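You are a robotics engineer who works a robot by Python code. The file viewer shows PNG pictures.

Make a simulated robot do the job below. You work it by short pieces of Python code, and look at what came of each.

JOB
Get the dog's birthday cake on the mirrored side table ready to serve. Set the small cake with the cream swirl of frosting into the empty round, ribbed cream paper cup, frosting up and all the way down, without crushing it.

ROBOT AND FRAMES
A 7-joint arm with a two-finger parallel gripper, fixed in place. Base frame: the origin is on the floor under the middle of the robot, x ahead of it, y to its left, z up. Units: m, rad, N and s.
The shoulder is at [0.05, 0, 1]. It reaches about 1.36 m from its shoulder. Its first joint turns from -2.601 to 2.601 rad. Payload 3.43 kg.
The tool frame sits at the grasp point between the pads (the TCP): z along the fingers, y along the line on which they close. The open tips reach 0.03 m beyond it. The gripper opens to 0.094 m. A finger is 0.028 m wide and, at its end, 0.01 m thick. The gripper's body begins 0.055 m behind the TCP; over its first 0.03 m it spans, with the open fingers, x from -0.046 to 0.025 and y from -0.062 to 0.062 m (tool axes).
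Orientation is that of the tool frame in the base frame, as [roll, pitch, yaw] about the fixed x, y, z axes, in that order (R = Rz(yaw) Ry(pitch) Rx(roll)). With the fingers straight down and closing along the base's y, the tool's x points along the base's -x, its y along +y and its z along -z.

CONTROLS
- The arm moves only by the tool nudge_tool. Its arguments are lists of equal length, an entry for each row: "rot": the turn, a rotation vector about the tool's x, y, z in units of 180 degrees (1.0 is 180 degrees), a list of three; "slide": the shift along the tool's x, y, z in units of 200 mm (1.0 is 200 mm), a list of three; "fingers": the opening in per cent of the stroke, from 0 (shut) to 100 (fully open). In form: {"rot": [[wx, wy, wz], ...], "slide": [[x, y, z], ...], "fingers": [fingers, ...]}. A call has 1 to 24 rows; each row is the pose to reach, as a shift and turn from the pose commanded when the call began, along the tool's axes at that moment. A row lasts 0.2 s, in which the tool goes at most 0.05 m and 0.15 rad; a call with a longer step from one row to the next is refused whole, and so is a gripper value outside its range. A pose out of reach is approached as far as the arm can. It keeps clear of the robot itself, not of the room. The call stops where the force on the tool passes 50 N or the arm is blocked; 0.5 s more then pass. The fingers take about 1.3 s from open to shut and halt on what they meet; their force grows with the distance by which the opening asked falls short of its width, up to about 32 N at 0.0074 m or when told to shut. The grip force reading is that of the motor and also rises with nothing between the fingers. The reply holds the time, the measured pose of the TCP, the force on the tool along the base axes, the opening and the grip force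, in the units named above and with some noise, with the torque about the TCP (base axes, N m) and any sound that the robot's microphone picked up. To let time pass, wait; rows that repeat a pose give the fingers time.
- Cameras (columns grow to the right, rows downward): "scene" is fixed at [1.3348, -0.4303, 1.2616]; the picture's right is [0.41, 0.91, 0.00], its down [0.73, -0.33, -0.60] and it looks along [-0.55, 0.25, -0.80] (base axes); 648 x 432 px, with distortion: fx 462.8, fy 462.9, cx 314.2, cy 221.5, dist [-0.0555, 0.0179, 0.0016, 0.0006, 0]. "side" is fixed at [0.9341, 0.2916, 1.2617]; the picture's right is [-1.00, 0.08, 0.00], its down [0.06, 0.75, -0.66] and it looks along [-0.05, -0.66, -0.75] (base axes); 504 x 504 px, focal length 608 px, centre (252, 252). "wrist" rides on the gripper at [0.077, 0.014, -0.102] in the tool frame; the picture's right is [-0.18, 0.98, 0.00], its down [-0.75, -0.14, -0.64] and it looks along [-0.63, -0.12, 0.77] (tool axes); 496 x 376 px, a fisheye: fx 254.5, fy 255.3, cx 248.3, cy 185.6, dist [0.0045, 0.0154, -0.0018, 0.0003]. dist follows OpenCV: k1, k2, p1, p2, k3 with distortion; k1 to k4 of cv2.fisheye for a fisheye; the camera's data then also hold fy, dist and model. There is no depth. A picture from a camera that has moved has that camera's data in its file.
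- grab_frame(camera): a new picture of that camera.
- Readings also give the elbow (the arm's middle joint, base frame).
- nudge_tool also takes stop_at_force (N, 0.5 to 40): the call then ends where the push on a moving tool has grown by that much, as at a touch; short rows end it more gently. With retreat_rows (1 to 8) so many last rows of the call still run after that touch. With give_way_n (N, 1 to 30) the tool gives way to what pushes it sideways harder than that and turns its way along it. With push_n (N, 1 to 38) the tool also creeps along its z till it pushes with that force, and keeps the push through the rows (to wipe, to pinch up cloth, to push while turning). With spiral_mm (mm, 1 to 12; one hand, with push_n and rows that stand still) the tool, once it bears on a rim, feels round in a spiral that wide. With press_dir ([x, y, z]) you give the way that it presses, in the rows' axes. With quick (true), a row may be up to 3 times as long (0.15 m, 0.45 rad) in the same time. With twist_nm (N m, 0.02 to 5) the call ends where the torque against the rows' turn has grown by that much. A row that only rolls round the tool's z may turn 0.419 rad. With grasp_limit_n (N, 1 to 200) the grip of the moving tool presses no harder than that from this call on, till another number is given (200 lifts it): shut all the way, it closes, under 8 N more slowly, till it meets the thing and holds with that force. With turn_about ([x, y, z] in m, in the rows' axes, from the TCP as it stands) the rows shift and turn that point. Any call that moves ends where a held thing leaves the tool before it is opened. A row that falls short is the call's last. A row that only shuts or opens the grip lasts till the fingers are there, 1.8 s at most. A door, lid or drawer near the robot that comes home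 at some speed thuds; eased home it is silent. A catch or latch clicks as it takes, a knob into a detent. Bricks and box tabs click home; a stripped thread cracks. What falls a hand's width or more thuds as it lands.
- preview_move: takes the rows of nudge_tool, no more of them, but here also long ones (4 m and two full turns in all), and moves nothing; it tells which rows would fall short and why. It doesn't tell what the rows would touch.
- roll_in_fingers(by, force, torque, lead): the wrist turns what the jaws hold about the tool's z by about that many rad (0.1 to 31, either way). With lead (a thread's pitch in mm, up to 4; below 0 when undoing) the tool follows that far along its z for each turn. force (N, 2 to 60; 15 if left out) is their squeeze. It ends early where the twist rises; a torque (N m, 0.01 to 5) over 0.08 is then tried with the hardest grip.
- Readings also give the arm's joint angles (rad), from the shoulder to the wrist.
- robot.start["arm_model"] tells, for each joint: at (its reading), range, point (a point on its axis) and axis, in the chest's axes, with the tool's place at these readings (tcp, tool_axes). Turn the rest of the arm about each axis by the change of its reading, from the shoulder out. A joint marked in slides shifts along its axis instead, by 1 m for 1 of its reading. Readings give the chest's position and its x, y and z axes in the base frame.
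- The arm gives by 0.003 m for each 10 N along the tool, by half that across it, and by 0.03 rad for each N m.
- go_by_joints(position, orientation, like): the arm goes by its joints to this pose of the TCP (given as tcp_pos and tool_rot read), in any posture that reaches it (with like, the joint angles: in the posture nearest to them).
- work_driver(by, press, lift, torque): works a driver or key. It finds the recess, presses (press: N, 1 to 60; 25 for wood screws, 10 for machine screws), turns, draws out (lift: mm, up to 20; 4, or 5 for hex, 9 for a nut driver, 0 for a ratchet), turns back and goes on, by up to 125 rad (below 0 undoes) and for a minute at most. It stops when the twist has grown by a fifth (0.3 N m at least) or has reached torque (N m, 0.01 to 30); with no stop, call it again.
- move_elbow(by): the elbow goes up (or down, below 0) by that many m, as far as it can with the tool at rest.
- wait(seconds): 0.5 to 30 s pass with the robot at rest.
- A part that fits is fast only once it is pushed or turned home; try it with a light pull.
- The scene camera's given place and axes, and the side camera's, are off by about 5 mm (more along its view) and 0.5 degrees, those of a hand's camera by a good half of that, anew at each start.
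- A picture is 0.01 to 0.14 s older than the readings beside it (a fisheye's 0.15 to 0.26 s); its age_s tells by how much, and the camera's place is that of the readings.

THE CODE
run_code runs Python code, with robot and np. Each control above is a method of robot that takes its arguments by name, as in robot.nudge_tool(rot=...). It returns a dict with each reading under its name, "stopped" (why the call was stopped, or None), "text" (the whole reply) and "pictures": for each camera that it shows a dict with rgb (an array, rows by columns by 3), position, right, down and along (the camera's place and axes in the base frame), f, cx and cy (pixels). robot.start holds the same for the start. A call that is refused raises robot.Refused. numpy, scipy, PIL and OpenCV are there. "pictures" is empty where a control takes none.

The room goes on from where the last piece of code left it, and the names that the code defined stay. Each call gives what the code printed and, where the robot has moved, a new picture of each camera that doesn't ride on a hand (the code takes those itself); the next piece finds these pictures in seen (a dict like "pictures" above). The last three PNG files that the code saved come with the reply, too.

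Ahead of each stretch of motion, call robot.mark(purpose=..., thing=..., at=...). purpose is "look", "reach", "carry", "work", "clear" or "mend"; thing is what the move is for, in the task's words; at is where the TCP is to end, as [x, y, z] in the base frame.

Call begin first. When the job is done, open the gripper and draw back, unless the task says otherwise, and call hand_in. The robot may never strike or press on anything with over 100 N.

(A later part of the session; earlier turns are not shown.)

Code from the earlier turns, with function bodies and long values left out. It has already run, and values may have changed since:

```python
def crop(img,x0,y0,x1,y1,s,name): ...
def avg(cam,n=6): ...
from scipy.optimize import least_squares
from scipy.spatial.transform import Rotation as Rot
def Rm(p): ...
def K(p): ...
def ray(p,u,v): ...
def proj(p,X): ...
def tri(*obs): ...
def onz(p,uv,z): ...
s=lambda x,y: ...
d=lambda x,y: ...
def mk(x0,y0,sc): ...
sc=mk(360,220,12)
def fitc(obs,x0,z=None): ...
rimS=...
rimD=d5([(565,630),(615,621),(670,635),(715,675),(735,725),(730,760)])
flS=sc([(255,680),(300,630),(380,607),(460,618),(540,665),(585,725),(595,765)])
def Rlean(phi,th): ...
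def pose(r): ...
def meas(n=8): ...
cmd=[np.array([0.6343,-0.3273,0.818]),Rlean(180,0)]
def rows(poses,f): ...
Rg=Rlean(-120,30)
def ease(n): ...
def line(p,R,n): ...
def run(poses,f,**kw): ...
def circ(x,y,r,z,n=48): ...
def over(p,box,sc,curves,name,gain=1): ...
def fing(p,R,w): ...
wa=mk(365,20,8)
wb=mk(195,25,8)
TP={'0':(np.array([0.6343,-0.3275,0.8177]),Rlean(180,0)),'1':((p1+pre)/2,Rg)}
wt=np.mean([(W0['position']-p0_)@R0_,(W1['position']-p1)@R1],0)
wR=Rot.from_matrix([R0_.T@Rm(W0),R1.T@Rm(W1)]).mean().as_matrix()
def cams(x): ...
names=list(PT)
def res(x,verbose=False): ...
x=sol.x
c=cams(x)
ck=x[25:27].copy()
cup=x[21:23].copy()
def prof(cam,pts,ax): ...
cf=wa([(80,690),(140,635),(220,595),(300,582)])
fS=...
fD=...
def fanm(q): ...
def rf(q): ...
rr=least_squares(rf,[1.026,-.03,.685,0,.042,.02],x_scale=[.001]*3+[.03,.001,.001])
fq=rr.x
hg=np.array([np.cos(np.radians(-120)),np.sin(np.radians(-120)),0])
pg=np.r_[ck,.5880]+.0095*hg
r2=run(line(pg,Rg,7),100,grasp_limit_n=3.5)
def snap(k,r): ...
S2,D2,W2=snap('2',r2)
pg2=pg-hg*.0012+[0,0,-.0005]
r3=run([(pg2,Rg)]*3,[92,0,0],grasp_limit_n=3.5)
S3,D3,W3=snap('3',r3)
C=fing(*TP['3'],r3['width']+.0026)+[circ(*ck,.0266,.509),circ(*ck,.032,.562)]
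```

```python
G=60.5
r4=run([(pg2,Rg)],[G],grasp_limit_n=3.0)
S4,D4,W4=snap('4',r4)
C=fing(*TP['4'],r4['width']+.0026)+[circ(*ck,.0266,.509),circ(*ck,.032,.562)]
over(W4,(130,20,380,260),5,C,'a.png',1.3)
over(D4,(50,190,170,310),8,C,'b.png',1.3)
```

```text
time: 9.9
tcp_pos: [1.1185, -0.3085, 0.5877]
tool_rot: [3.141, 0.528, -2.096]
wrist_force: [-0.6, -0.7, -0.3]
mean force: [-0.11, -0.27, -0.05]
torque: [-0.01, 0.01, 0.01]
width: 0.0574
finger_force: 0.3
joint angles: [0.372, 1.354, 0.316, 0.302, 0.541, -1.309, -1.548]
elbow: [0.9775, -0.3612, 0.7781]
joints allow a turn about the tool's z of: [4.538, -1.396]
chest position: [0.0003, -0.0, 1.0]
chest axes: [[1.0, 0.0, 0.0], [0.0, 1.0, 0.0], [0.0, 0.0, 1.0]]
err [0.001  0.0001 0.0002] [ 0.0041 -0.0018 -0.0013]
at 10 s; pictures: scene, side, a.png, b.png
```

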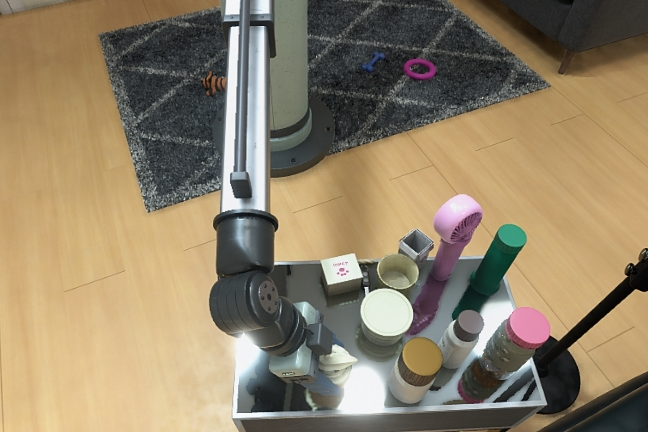

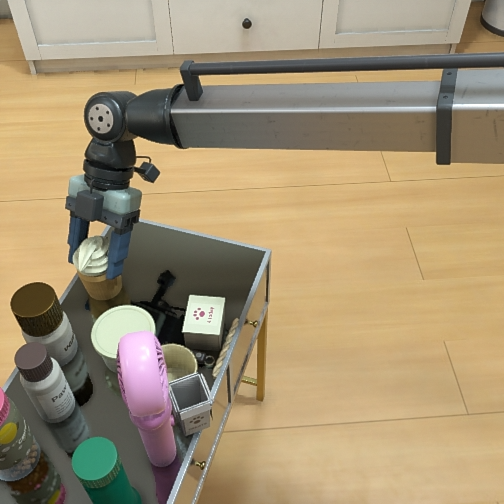

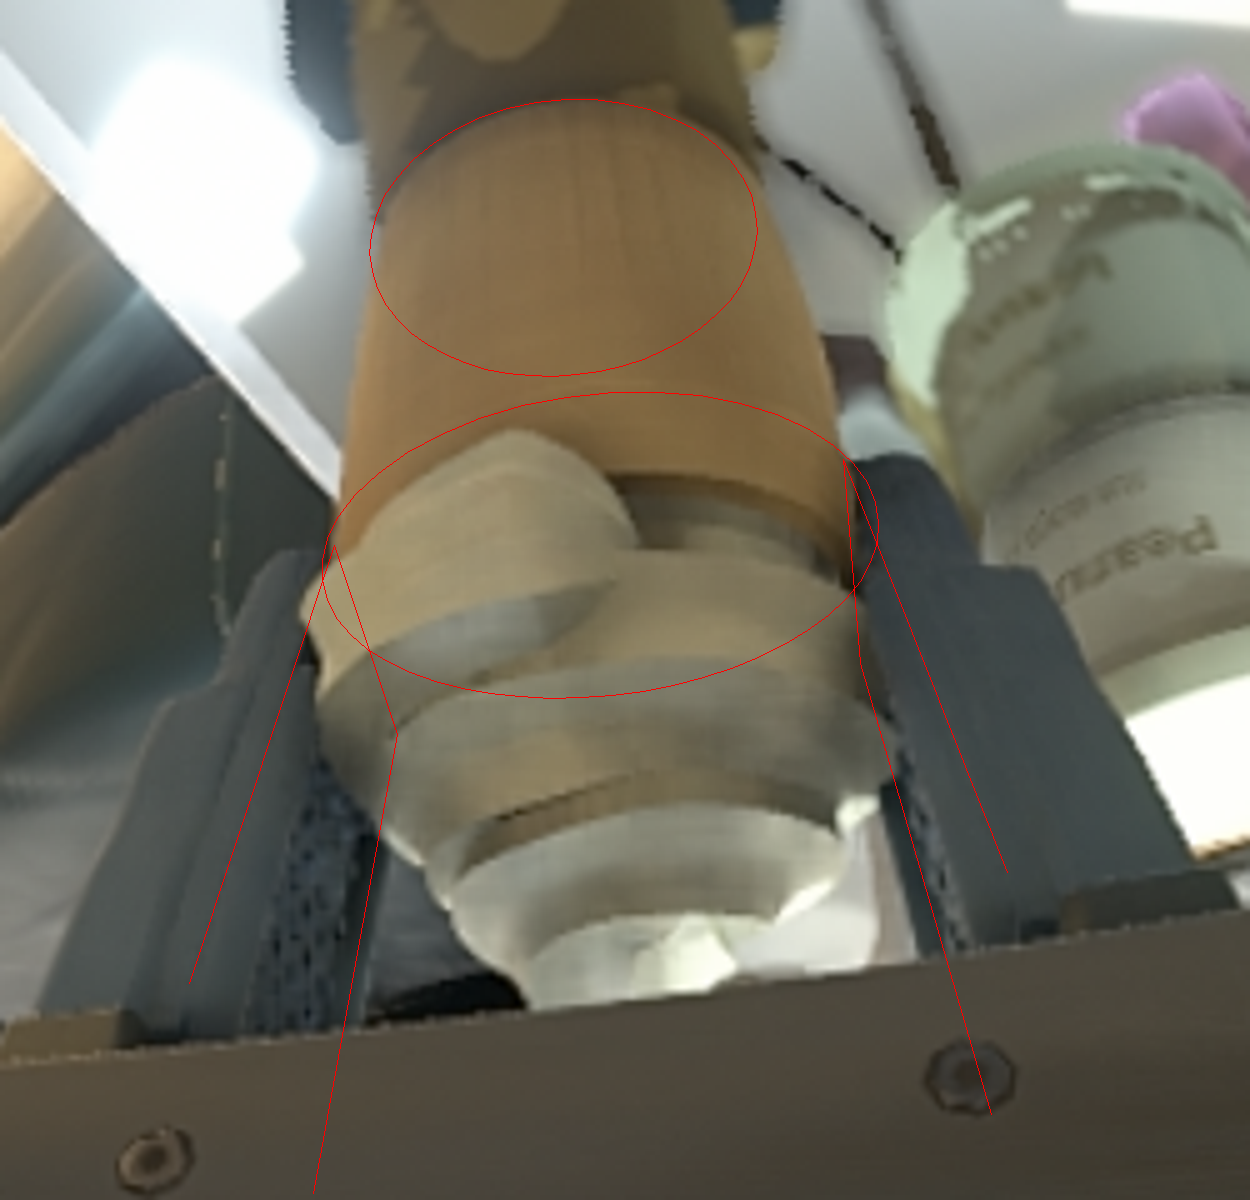

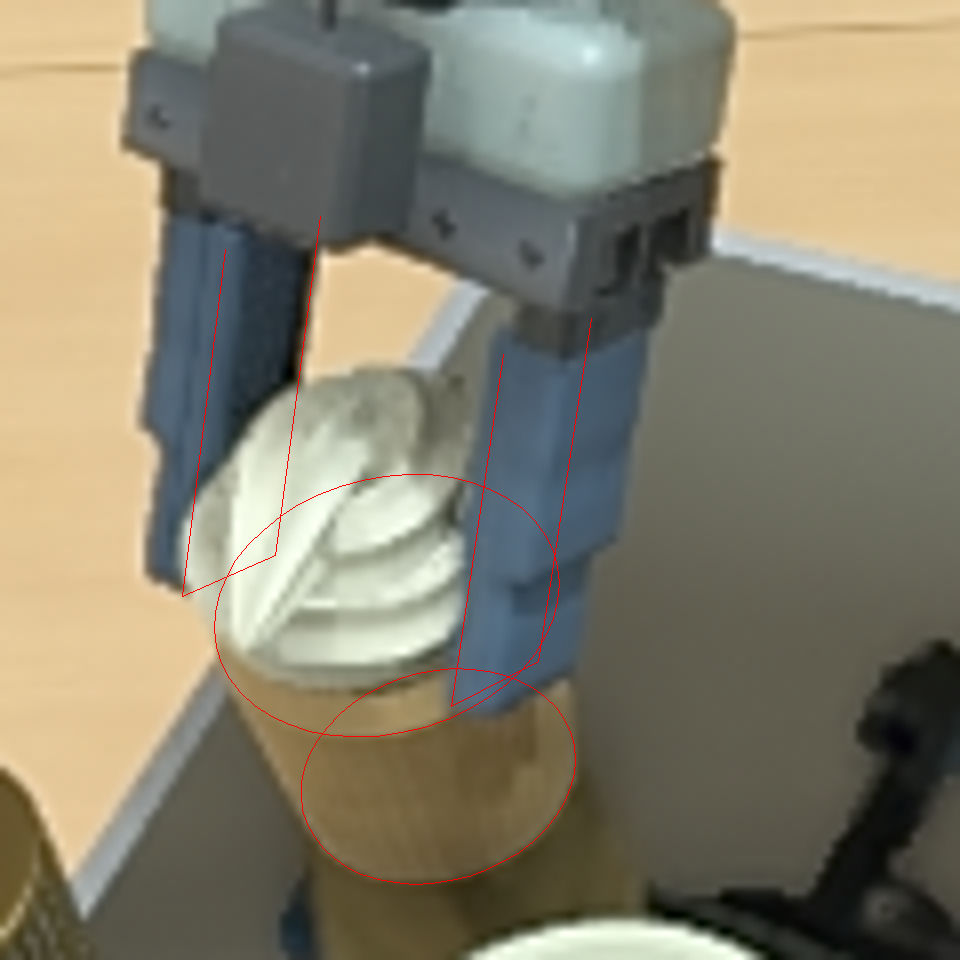

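```python
Rp=Rlean(-72,30)
off=Rg.T@(np.r_[ck,.508]-TP['4'][0])   # cake's bottom centre in the tool frame
seat=np.r_[cup,.513]-Rp@off
robot.mark(purpose='carry',thing='small cake with the cream swirl of frosting',at=list(seat))
r5=run(line(pg2+[0,0,.015],Rg,4),G)
S5,D5,W5=snap('5',r5)
def cakeC(k,dz=0):
    p,R=TP[k];p4,R4=TP['4']
    return [(cc+[0,0,dz]-p4)@R4@R.T+p for cc in(circ(*ck,.0266,.509),circ(*ck,.032,.562))]
C=fing(*TP['5'],r5['width']+.0026)+cakeC('5')
over(W5,(130,20,380,260),5,C,'a.png',1.3)
over(D5,(50,190,170,310),8,C,'b.png',1.3)
```

```text
time: 11.1
tcp_pos: [1.1155, -0.308, 0.6011]
tool_rot: [3.139, 0.526, -2.096]
wrist_force: [0.0, 0.3, -0.6]
torque: [0.04, 0.02, -0.01]
width: 0.0568
finger_force: 1.0
joint angles: [0.37, 1.367, 0.314, 0.3, 0.538, -1.319, -1.541]
elbow: [0.9757, -0.3596, 0.7954]
joints allow a turn about the tool's z of: [4.538, -1.396]
chest position: [0.0004, -0.0, 1.0]
chest axes: [[1.0, 0.0, -0.0001], [0.0, 1.0, 0.0], [0.0001, 0.0, 1.0]]
err [-0.002   0.0006 -0.0014] [ 0.0032  0.0007 -0.0003]
at 11 s; pictures: scene, side, a.png, b.png
```

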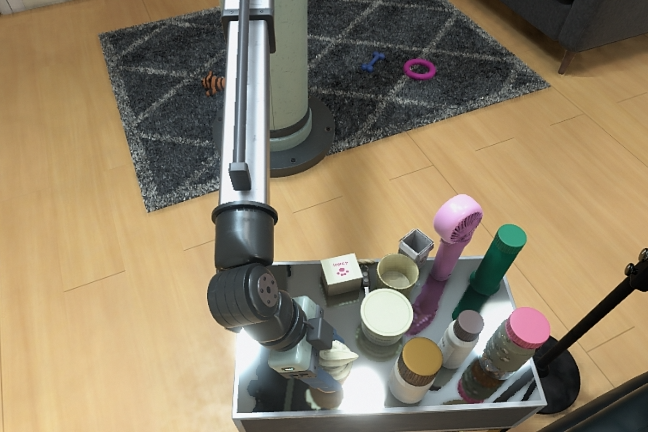

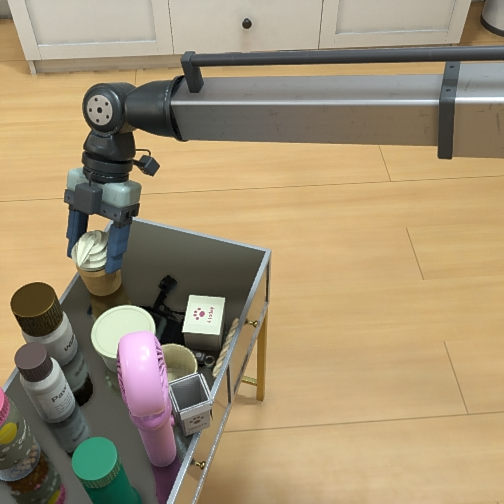

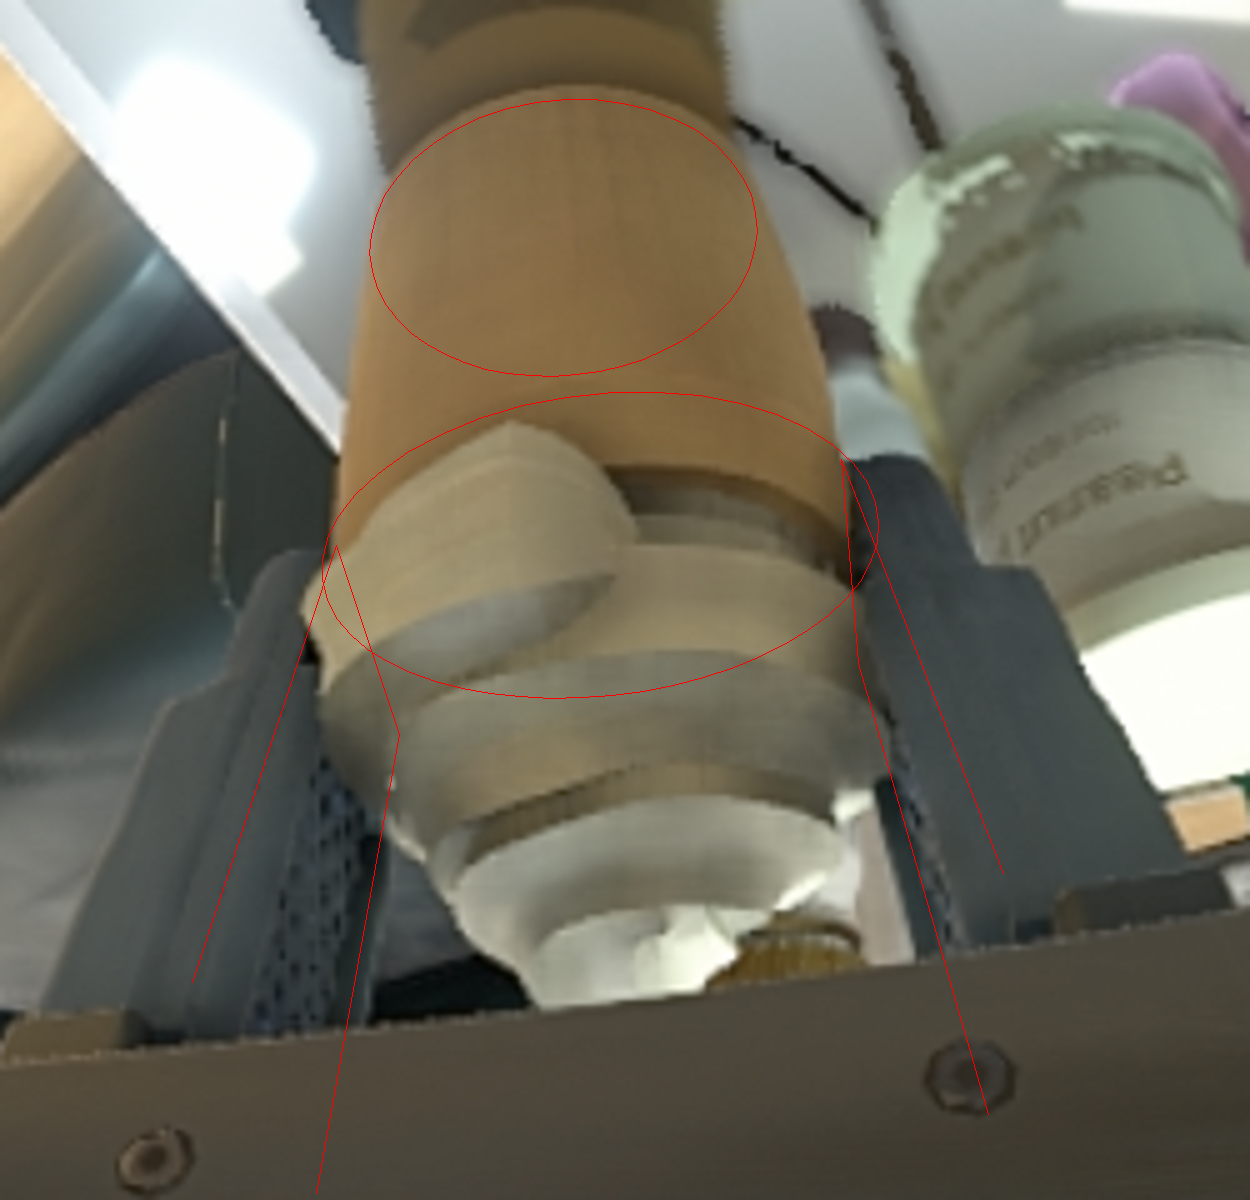

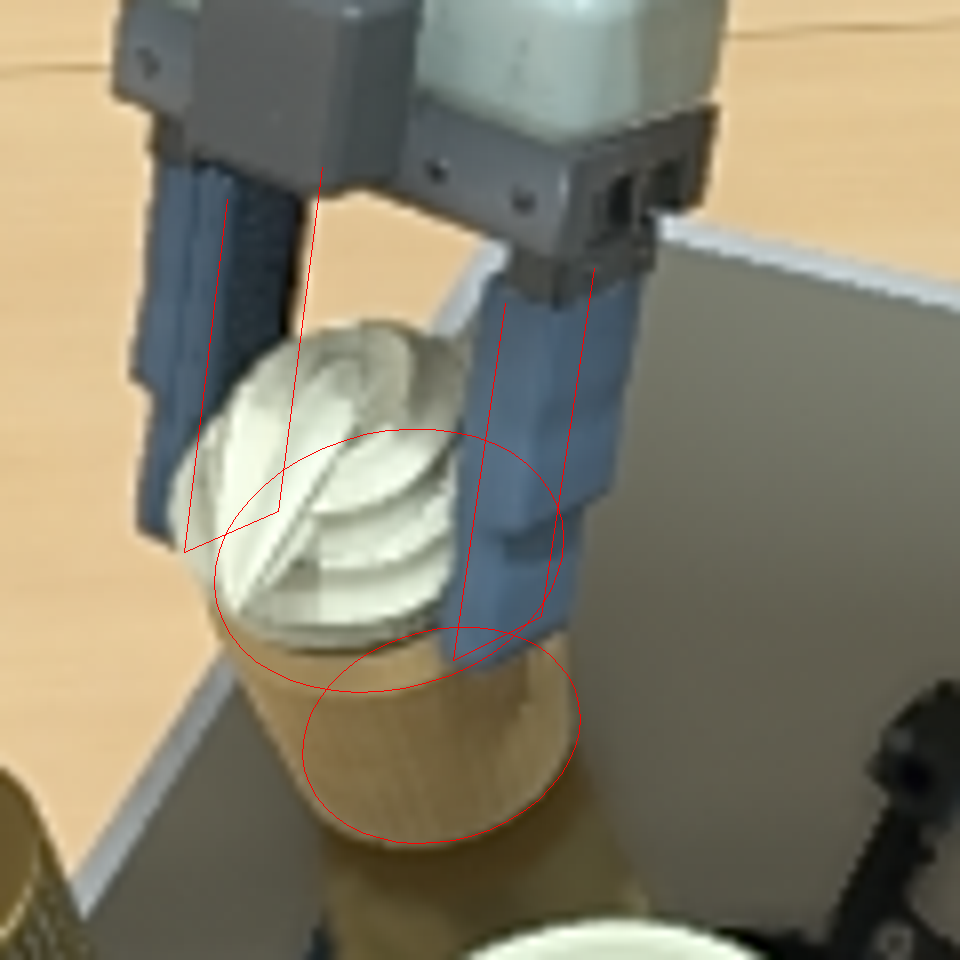

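```python
def snap(k,r=None):
    w=avg('wrist',8); R=Rot.from_matrix(Rm(w)@wR.T).as_matrix(); p=w['position']-R@wt
    TP[k]=(p,R); print('rest',p,(p-cmd[0]).round(4),Rot.from_matrix(R@cmd[1].T).as_rotvec().round(4)); c=cams(x)
    return dict(c['S'],rgb=avg('scene')['rgb']),dict(c['D'],rgb=avg('side')['rgb']),dict(c['W'+k],rgb=w['rgb'])
hp=np.array([np.cos(np.radians(-72)),np.sin(np.radians(-72)),0])
a=cmd[0]+Rg@off; b=np.r_[cup,.586]+.008*hp
sm=lambda t:(lambda u:u*u*(3-2*u))(np.clip(t,0,1))
poses=[]
for t in np.arange(1,23)/22:
    u=sm((t-.15)/.85); q=a+(b-a)*u; q[2]=a[2]+(.598-a[2])*sm(t/.42)+(b[2]-.598)*sm((t-.72)/.28)
    R=Rlean(-120+48*u,30); poses.append((q-R@off,R))
r6=run(poses,G)
S6,D6,W6=snap('6')
C=fing(*TP['6'],r6['width']+.0026)+cakeC('6',-.001)+[circ(*cup,.0355,.5616)]
over(W6,(110,0,390,230),5,C,'a.png',1.3)
over(D6,(100,250,240,440),6,C,'b.png',1.3)
over(S6,(340,160,490,310),7,C,'c.png',1.3)
```

```text
time: 15.9
tcp_pos: [1.0175, -0.1326, 0.6667]
tool_rot: [-3.141, 0.52, -1.255]
wrist_force: [0.6, 0.2, -0.2]
torque: [-0.03, 0.02, 0.02]
width: 0.0568
finger_force: 0.7
joint angles: [0.223, 1.415, 0.274, 0.262, 0.443, -1.689, -2.119]
elbow: [0.9518, -0.2046, 0.8567]
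joints allow a turn about the tool's z of: [5.061, -0.873]
chest position: [0.0003, -0.0, 1.0]
chest axes: [[1.0, 0.0, 0.0], [0.0, 1.0, 0.0], [0.0, 0.0, 1.0]]
err [-0.0009  0.0003  0.001 ] [-0.0033 -0.0016  0.0013]
rest [ 1.0194 -0.1312  0.6661] [0.0009 0.0017 0.0004] [-0.0033 -0.0014  0.0015]
at 16 s; pictures: scene, side, a.png, b.png, c.png
```

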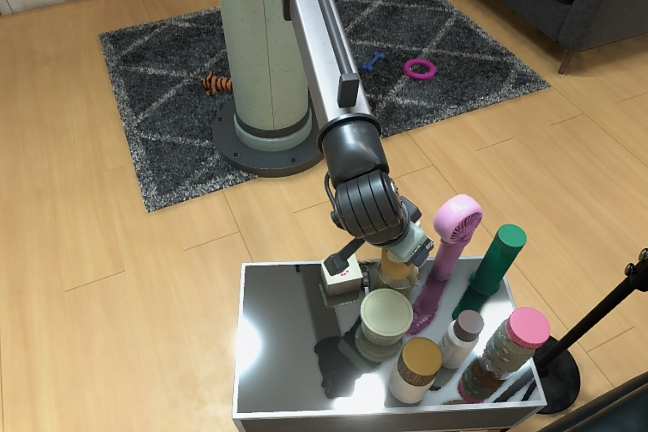

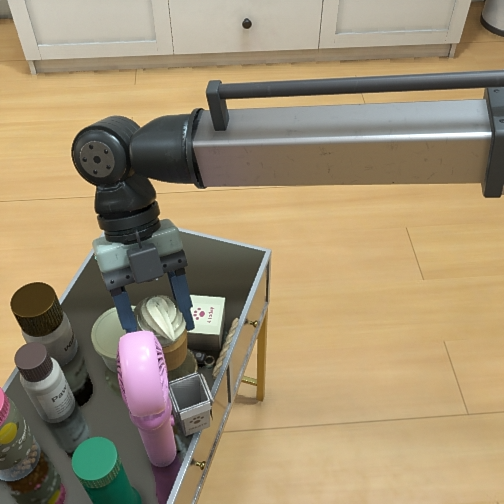

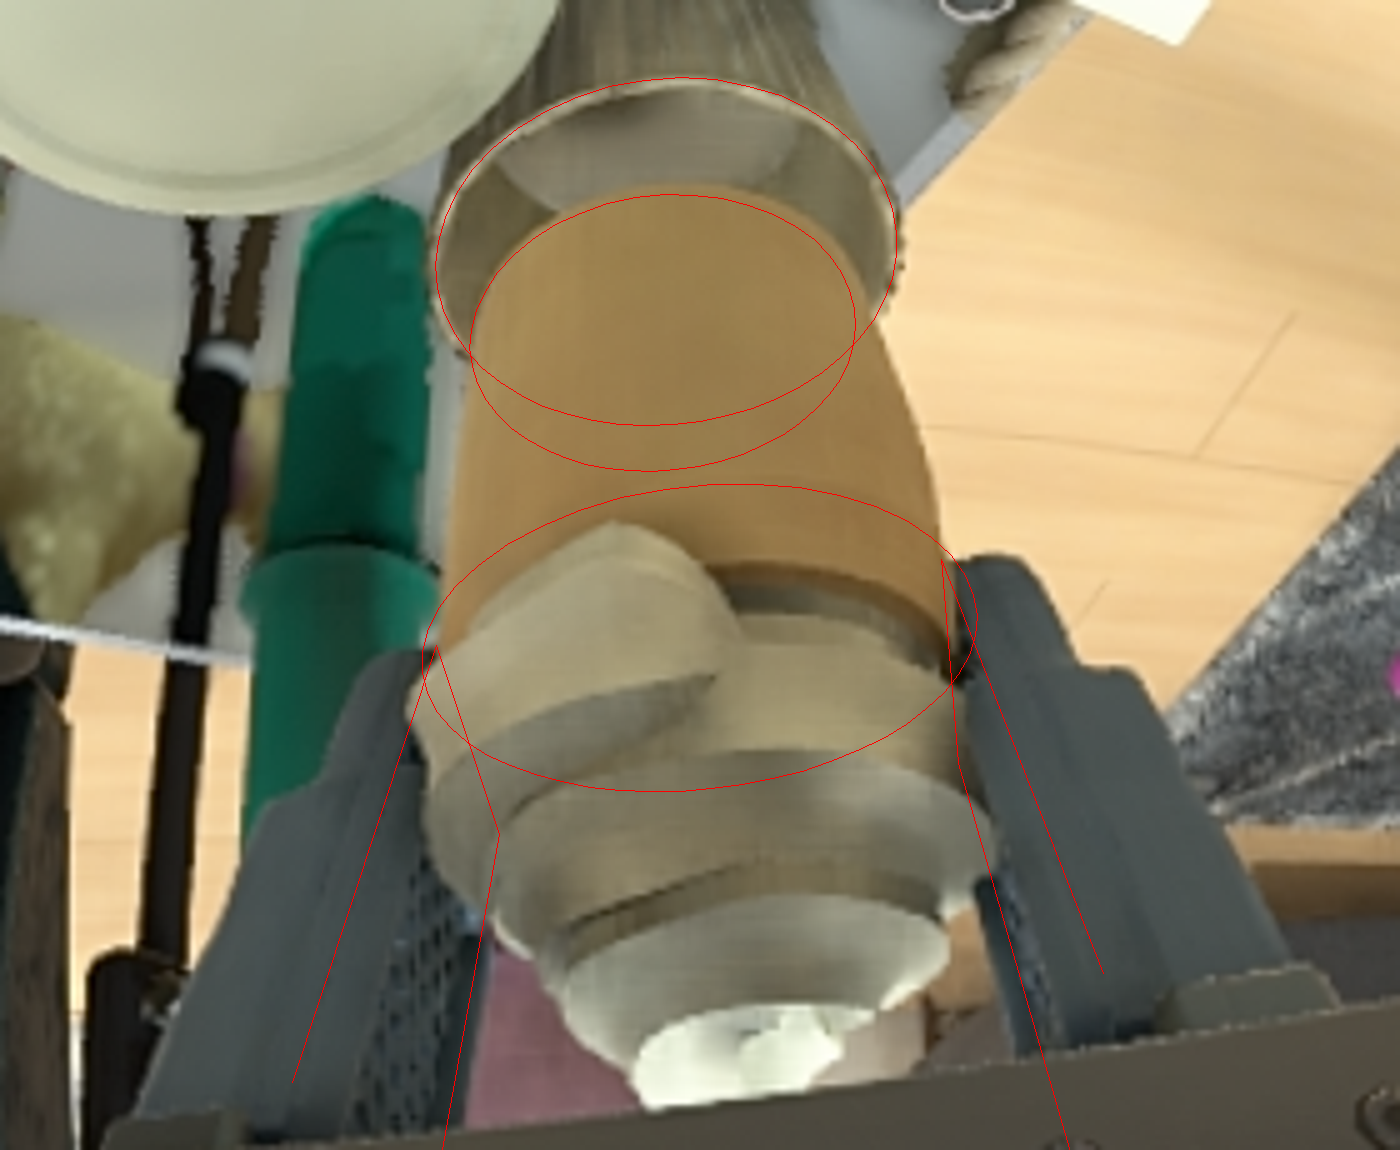

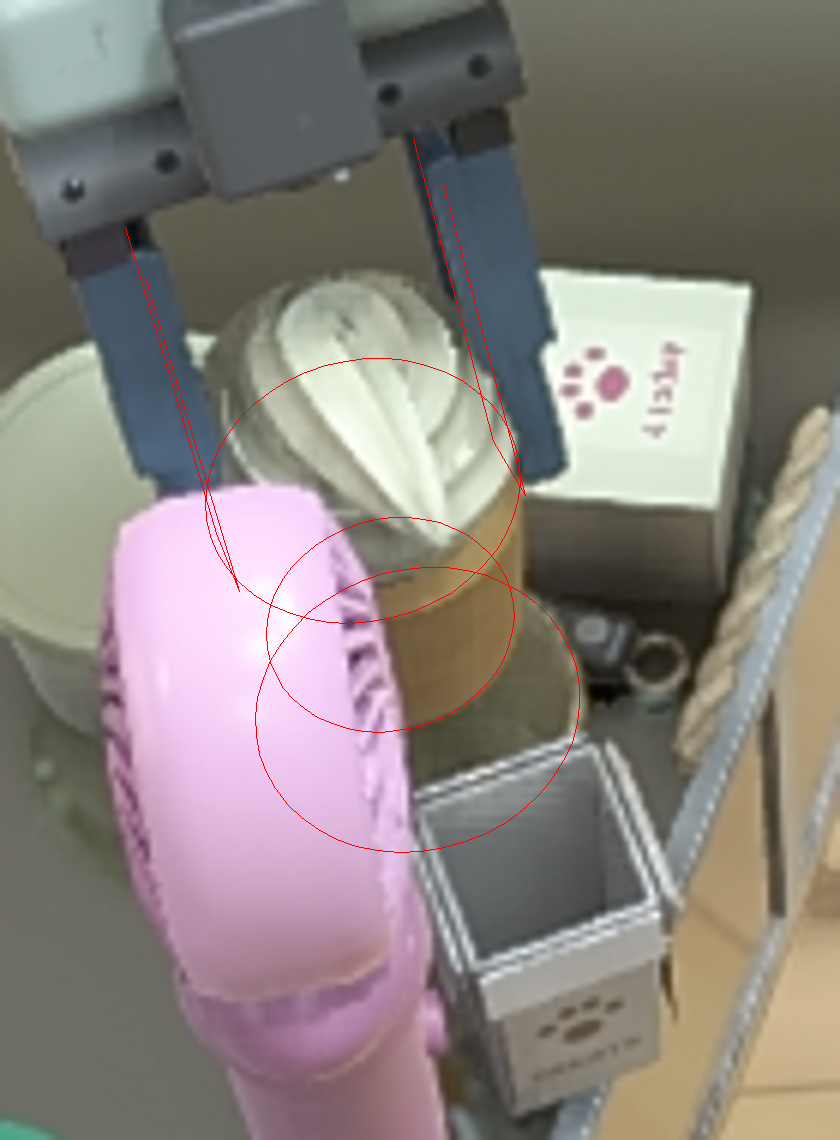

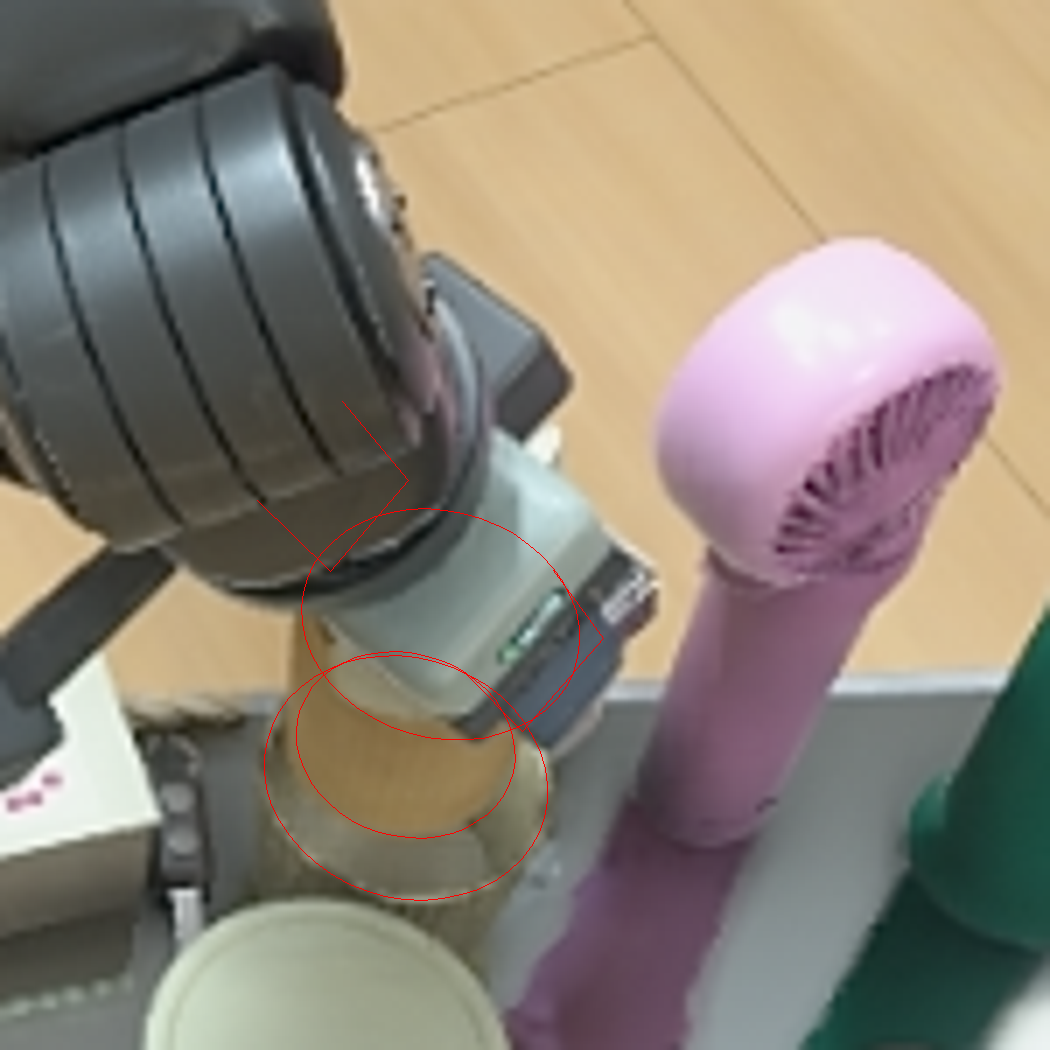

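```python
w5=mk(110,0,5);s7=mk(340,160,7);d6=mk(100,250,6)
rimW6=w5([(437,310),(436,240),(465,180),(520,128),(600,92),(680,82),(760,95),(830,132),(880,185),(898,245),(885,300)])
print('rim',fitc([(S6,rimS),(D6,rimD),(W6,rimW6)],[1.01,-.12,.035,.56]))
bW=w5([(480,295),(515,245),(570,203),(630,184),(690,181),(760,193),(820,228),(858,280)])
bS=s7([(288,740),(305,785),(345,820),(400,838),(450,832),(490,808),(512,770)])
bD=d6([(415,724),(455,708),(490,680),(515,640)])
fb=fitc([(S6,bS),(D6,bD),(W6,bW)],[1.01,-.12,.027,.585]);print('bottom',fb, 'model',TP['6'][0]+TP['6'][1]@off)
flW=w5([(497,165),(520,190),(555,210),(775,180),(795,150),(800,125)])
print('floor',fitc([(S6,flS),(W6,flW)],[1.01,-.12,.028,.512]))
```

```text
rim (array([ 1.013 , -0.1181,  0.0355,  0.5621]), np.float64(0.00042))
bottom (array([ 1.0158, -0.1259,  0.0271,  0.5864]), np.float64(0.00033)) model [ 1.0163 -0.1244  0.5864]
floor (array([ 1.0128, -0.1177,  0.0281,  0.515 ]), np.float64(0.00047))
at 16 s; pictures: none, as the robot has not moved
```

```python
off=TP['6'][1].T@(np.r_[fb[0][:2],.5856]-TP['6'][0])
seat=np.array([1.0163,-.1245,.5962])
robot.mark(purpose='carry',thing='small cake into the ribbed cream paper cup',at=list(seat))
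a=cmd[0].copy(); b=seat+[0,0,.019]; poses=[]
for t in np.arange(1,11)/10:
    q=a+(b-a)*sm(t/.55); q[2]=a[2]+(b[2]-a[2])*sm(t); poses.append((q,Rp))
r7=run(poses,G)
S7,D7,W7=snap('7')
def show(S,D,W,k,r):
    bb=TP[k][0]+TP[k][1]@off; print('cake bottom',bb)
    C=fing(*TP[k],r['width']+.0026)+[circ(*cup,.0355,.562),circ(bb[0],bb[1],.027,bb[2])]
    over(W,(110,0,390,230),5,C,'a.png',1.3)
    over(D,(100,270,240,440),6,C,'b.png',1.3)
    over(S,(340,180,490,310),7,C,'c.png',1.3)
show(S7,D7,W7,'7',r7)
```

```text
time: 18.2
tcp_pos: [1.017, -0.1229, 0.6141]
tool_rot: [-3.141, 0.522, -1.255]
wrist_force: [0.2, -0.5, -1.5]
torque: [0.0, 0.01, -0.04]
width: 0.0568
finger_force: 0.6
joint angles: [0.215, 1.367, 0.278, 0.265, 0.445, -1.642, -2.131]
elbow: [0.952, -0.1972, 0.803]
joints allow a turn about the tool's z of: [5.061, -0.873]
chest position: [0.0003, -0.0, 1.0]
chest axes: [[1.0, 0.0, 0.0], [0.0, 1.0, 0.0], [0.0, 0.0, 1.0]]
err [ 0.0007  0.0016 -0.0011] [-0.0014 -0.001   0.0013]
rest [ 1.0177 -0.1219  0.6139] [ 0.0014  0.0026 -0.0013] [-0.0025  0.0001  0.0009]
cake bottom [ 1.0141 -0.1165  0.5334]
at 18 s; pictures: scene, side, a.png, b.png, c.png
```

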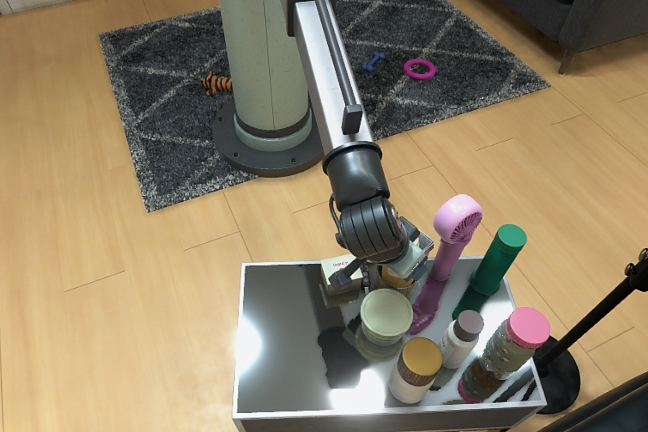

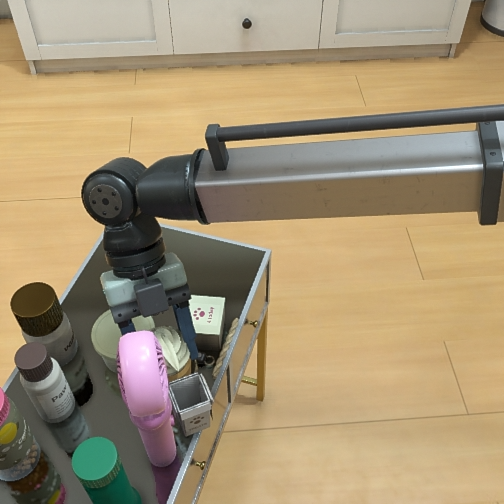

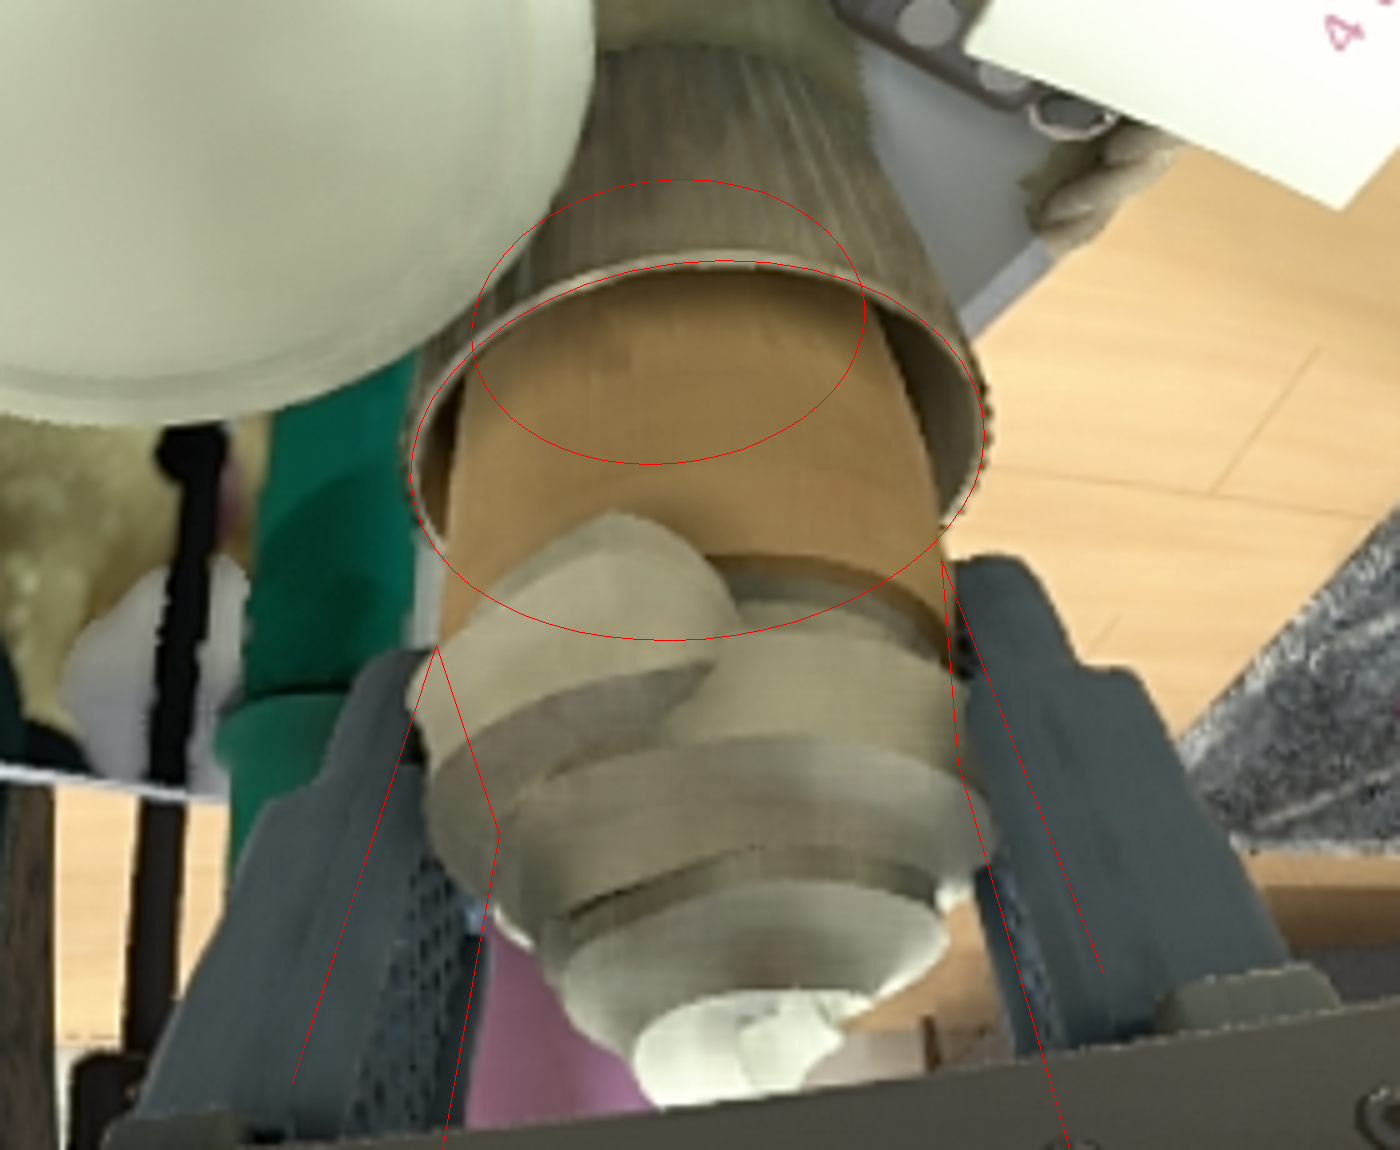

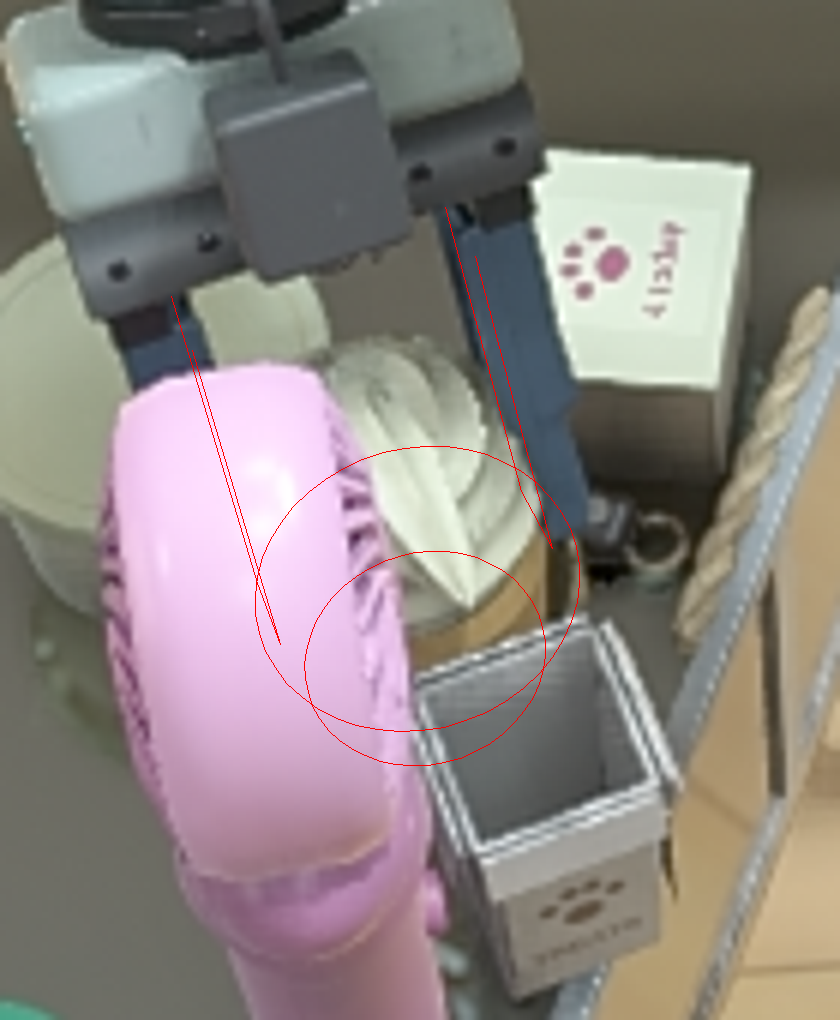

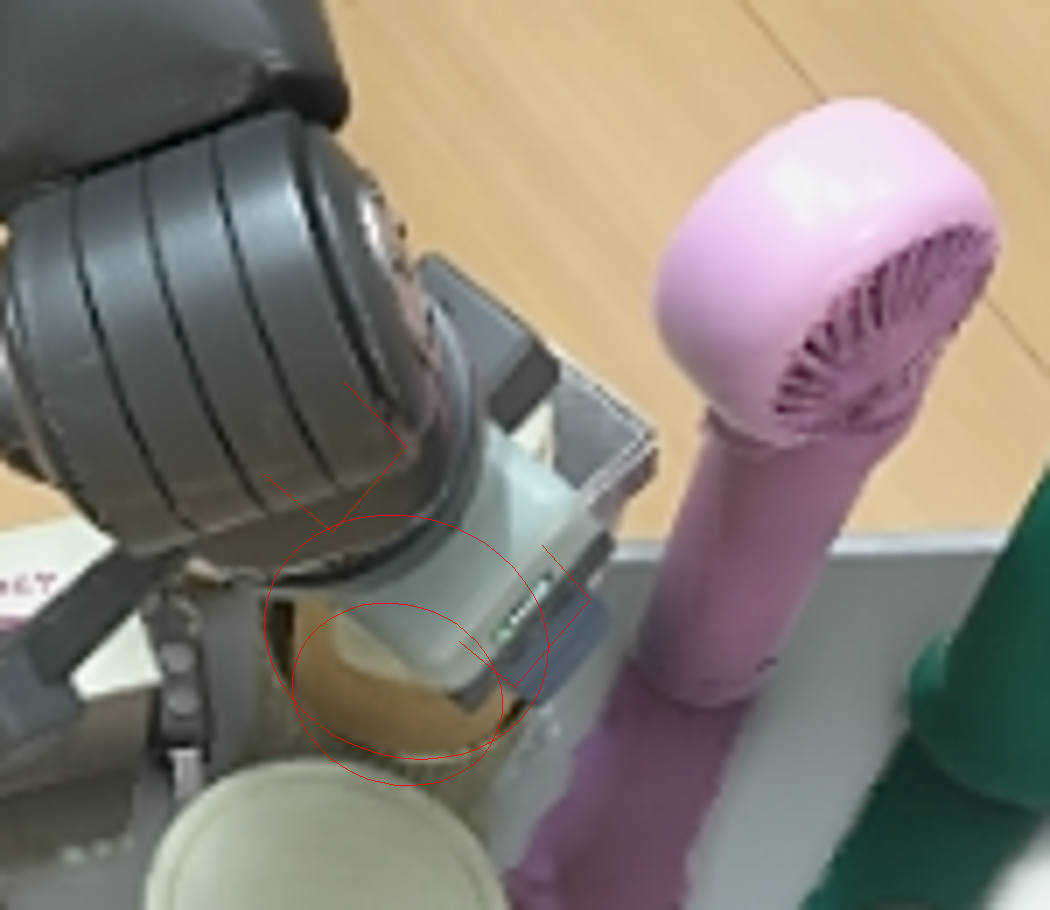

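```python
seat=np.array([1.0150,-.1260,.5972])
robot.mark(purpose='carry',thing='small cake into the ribbed cream paper cup',at=list(seat))
a=cmd[0].copy(); b=seat; poses=[]
for t in np.arange(1,8)/7:
    q=a+(b-a)*sm(t/.5); q[2]=a[2]+(b[2]-a[2])*sm(t); poses.append((q,Rp))
r8=run(poses,G,stop_at_force=3)
S8,D8,W8=snap('8'); show(S8,D8,W8,'8',r8)
```

```text
time: 20.0
tcp_pos: [1.0153, -0.1246, 0.5972]
tool_rot: [-3.141, 0.52, -1.255]
wrist_force: [0.3, -0.3, -1.5]
torque: [-0.05, -0.02, -0.03]
width: 0.0568
finger_force: 1.4
joint angles: [0.216, 1.349, 0.279, 0.267, 0.443, -1.627, -2.142]
elbow: [0.9483, -0.1973, 0.7934]
joints allow a turn about the tool's z of: [5.061, -0.873]
chest position: [0.0003, -0.0, 1.0]
chest axes: [[1.0, 0.0, 0.0], [0.0, 1.0, 0.0], [0.0, 0.0, 1.0]]
err [0.0003 0.0014 0.    ] [-0.0033 -0.0016  0.0013]
rest [ 1.0165 -0.1243  0.5972] [ 0.0015  0.0017 -0.    ] [-0.0034 -0.0006  0.0011]
cake bottom [ 1.0129 -0.119   0.5167]
at 20 s; pictures: scene, side, a.png, b.png, c.png
```

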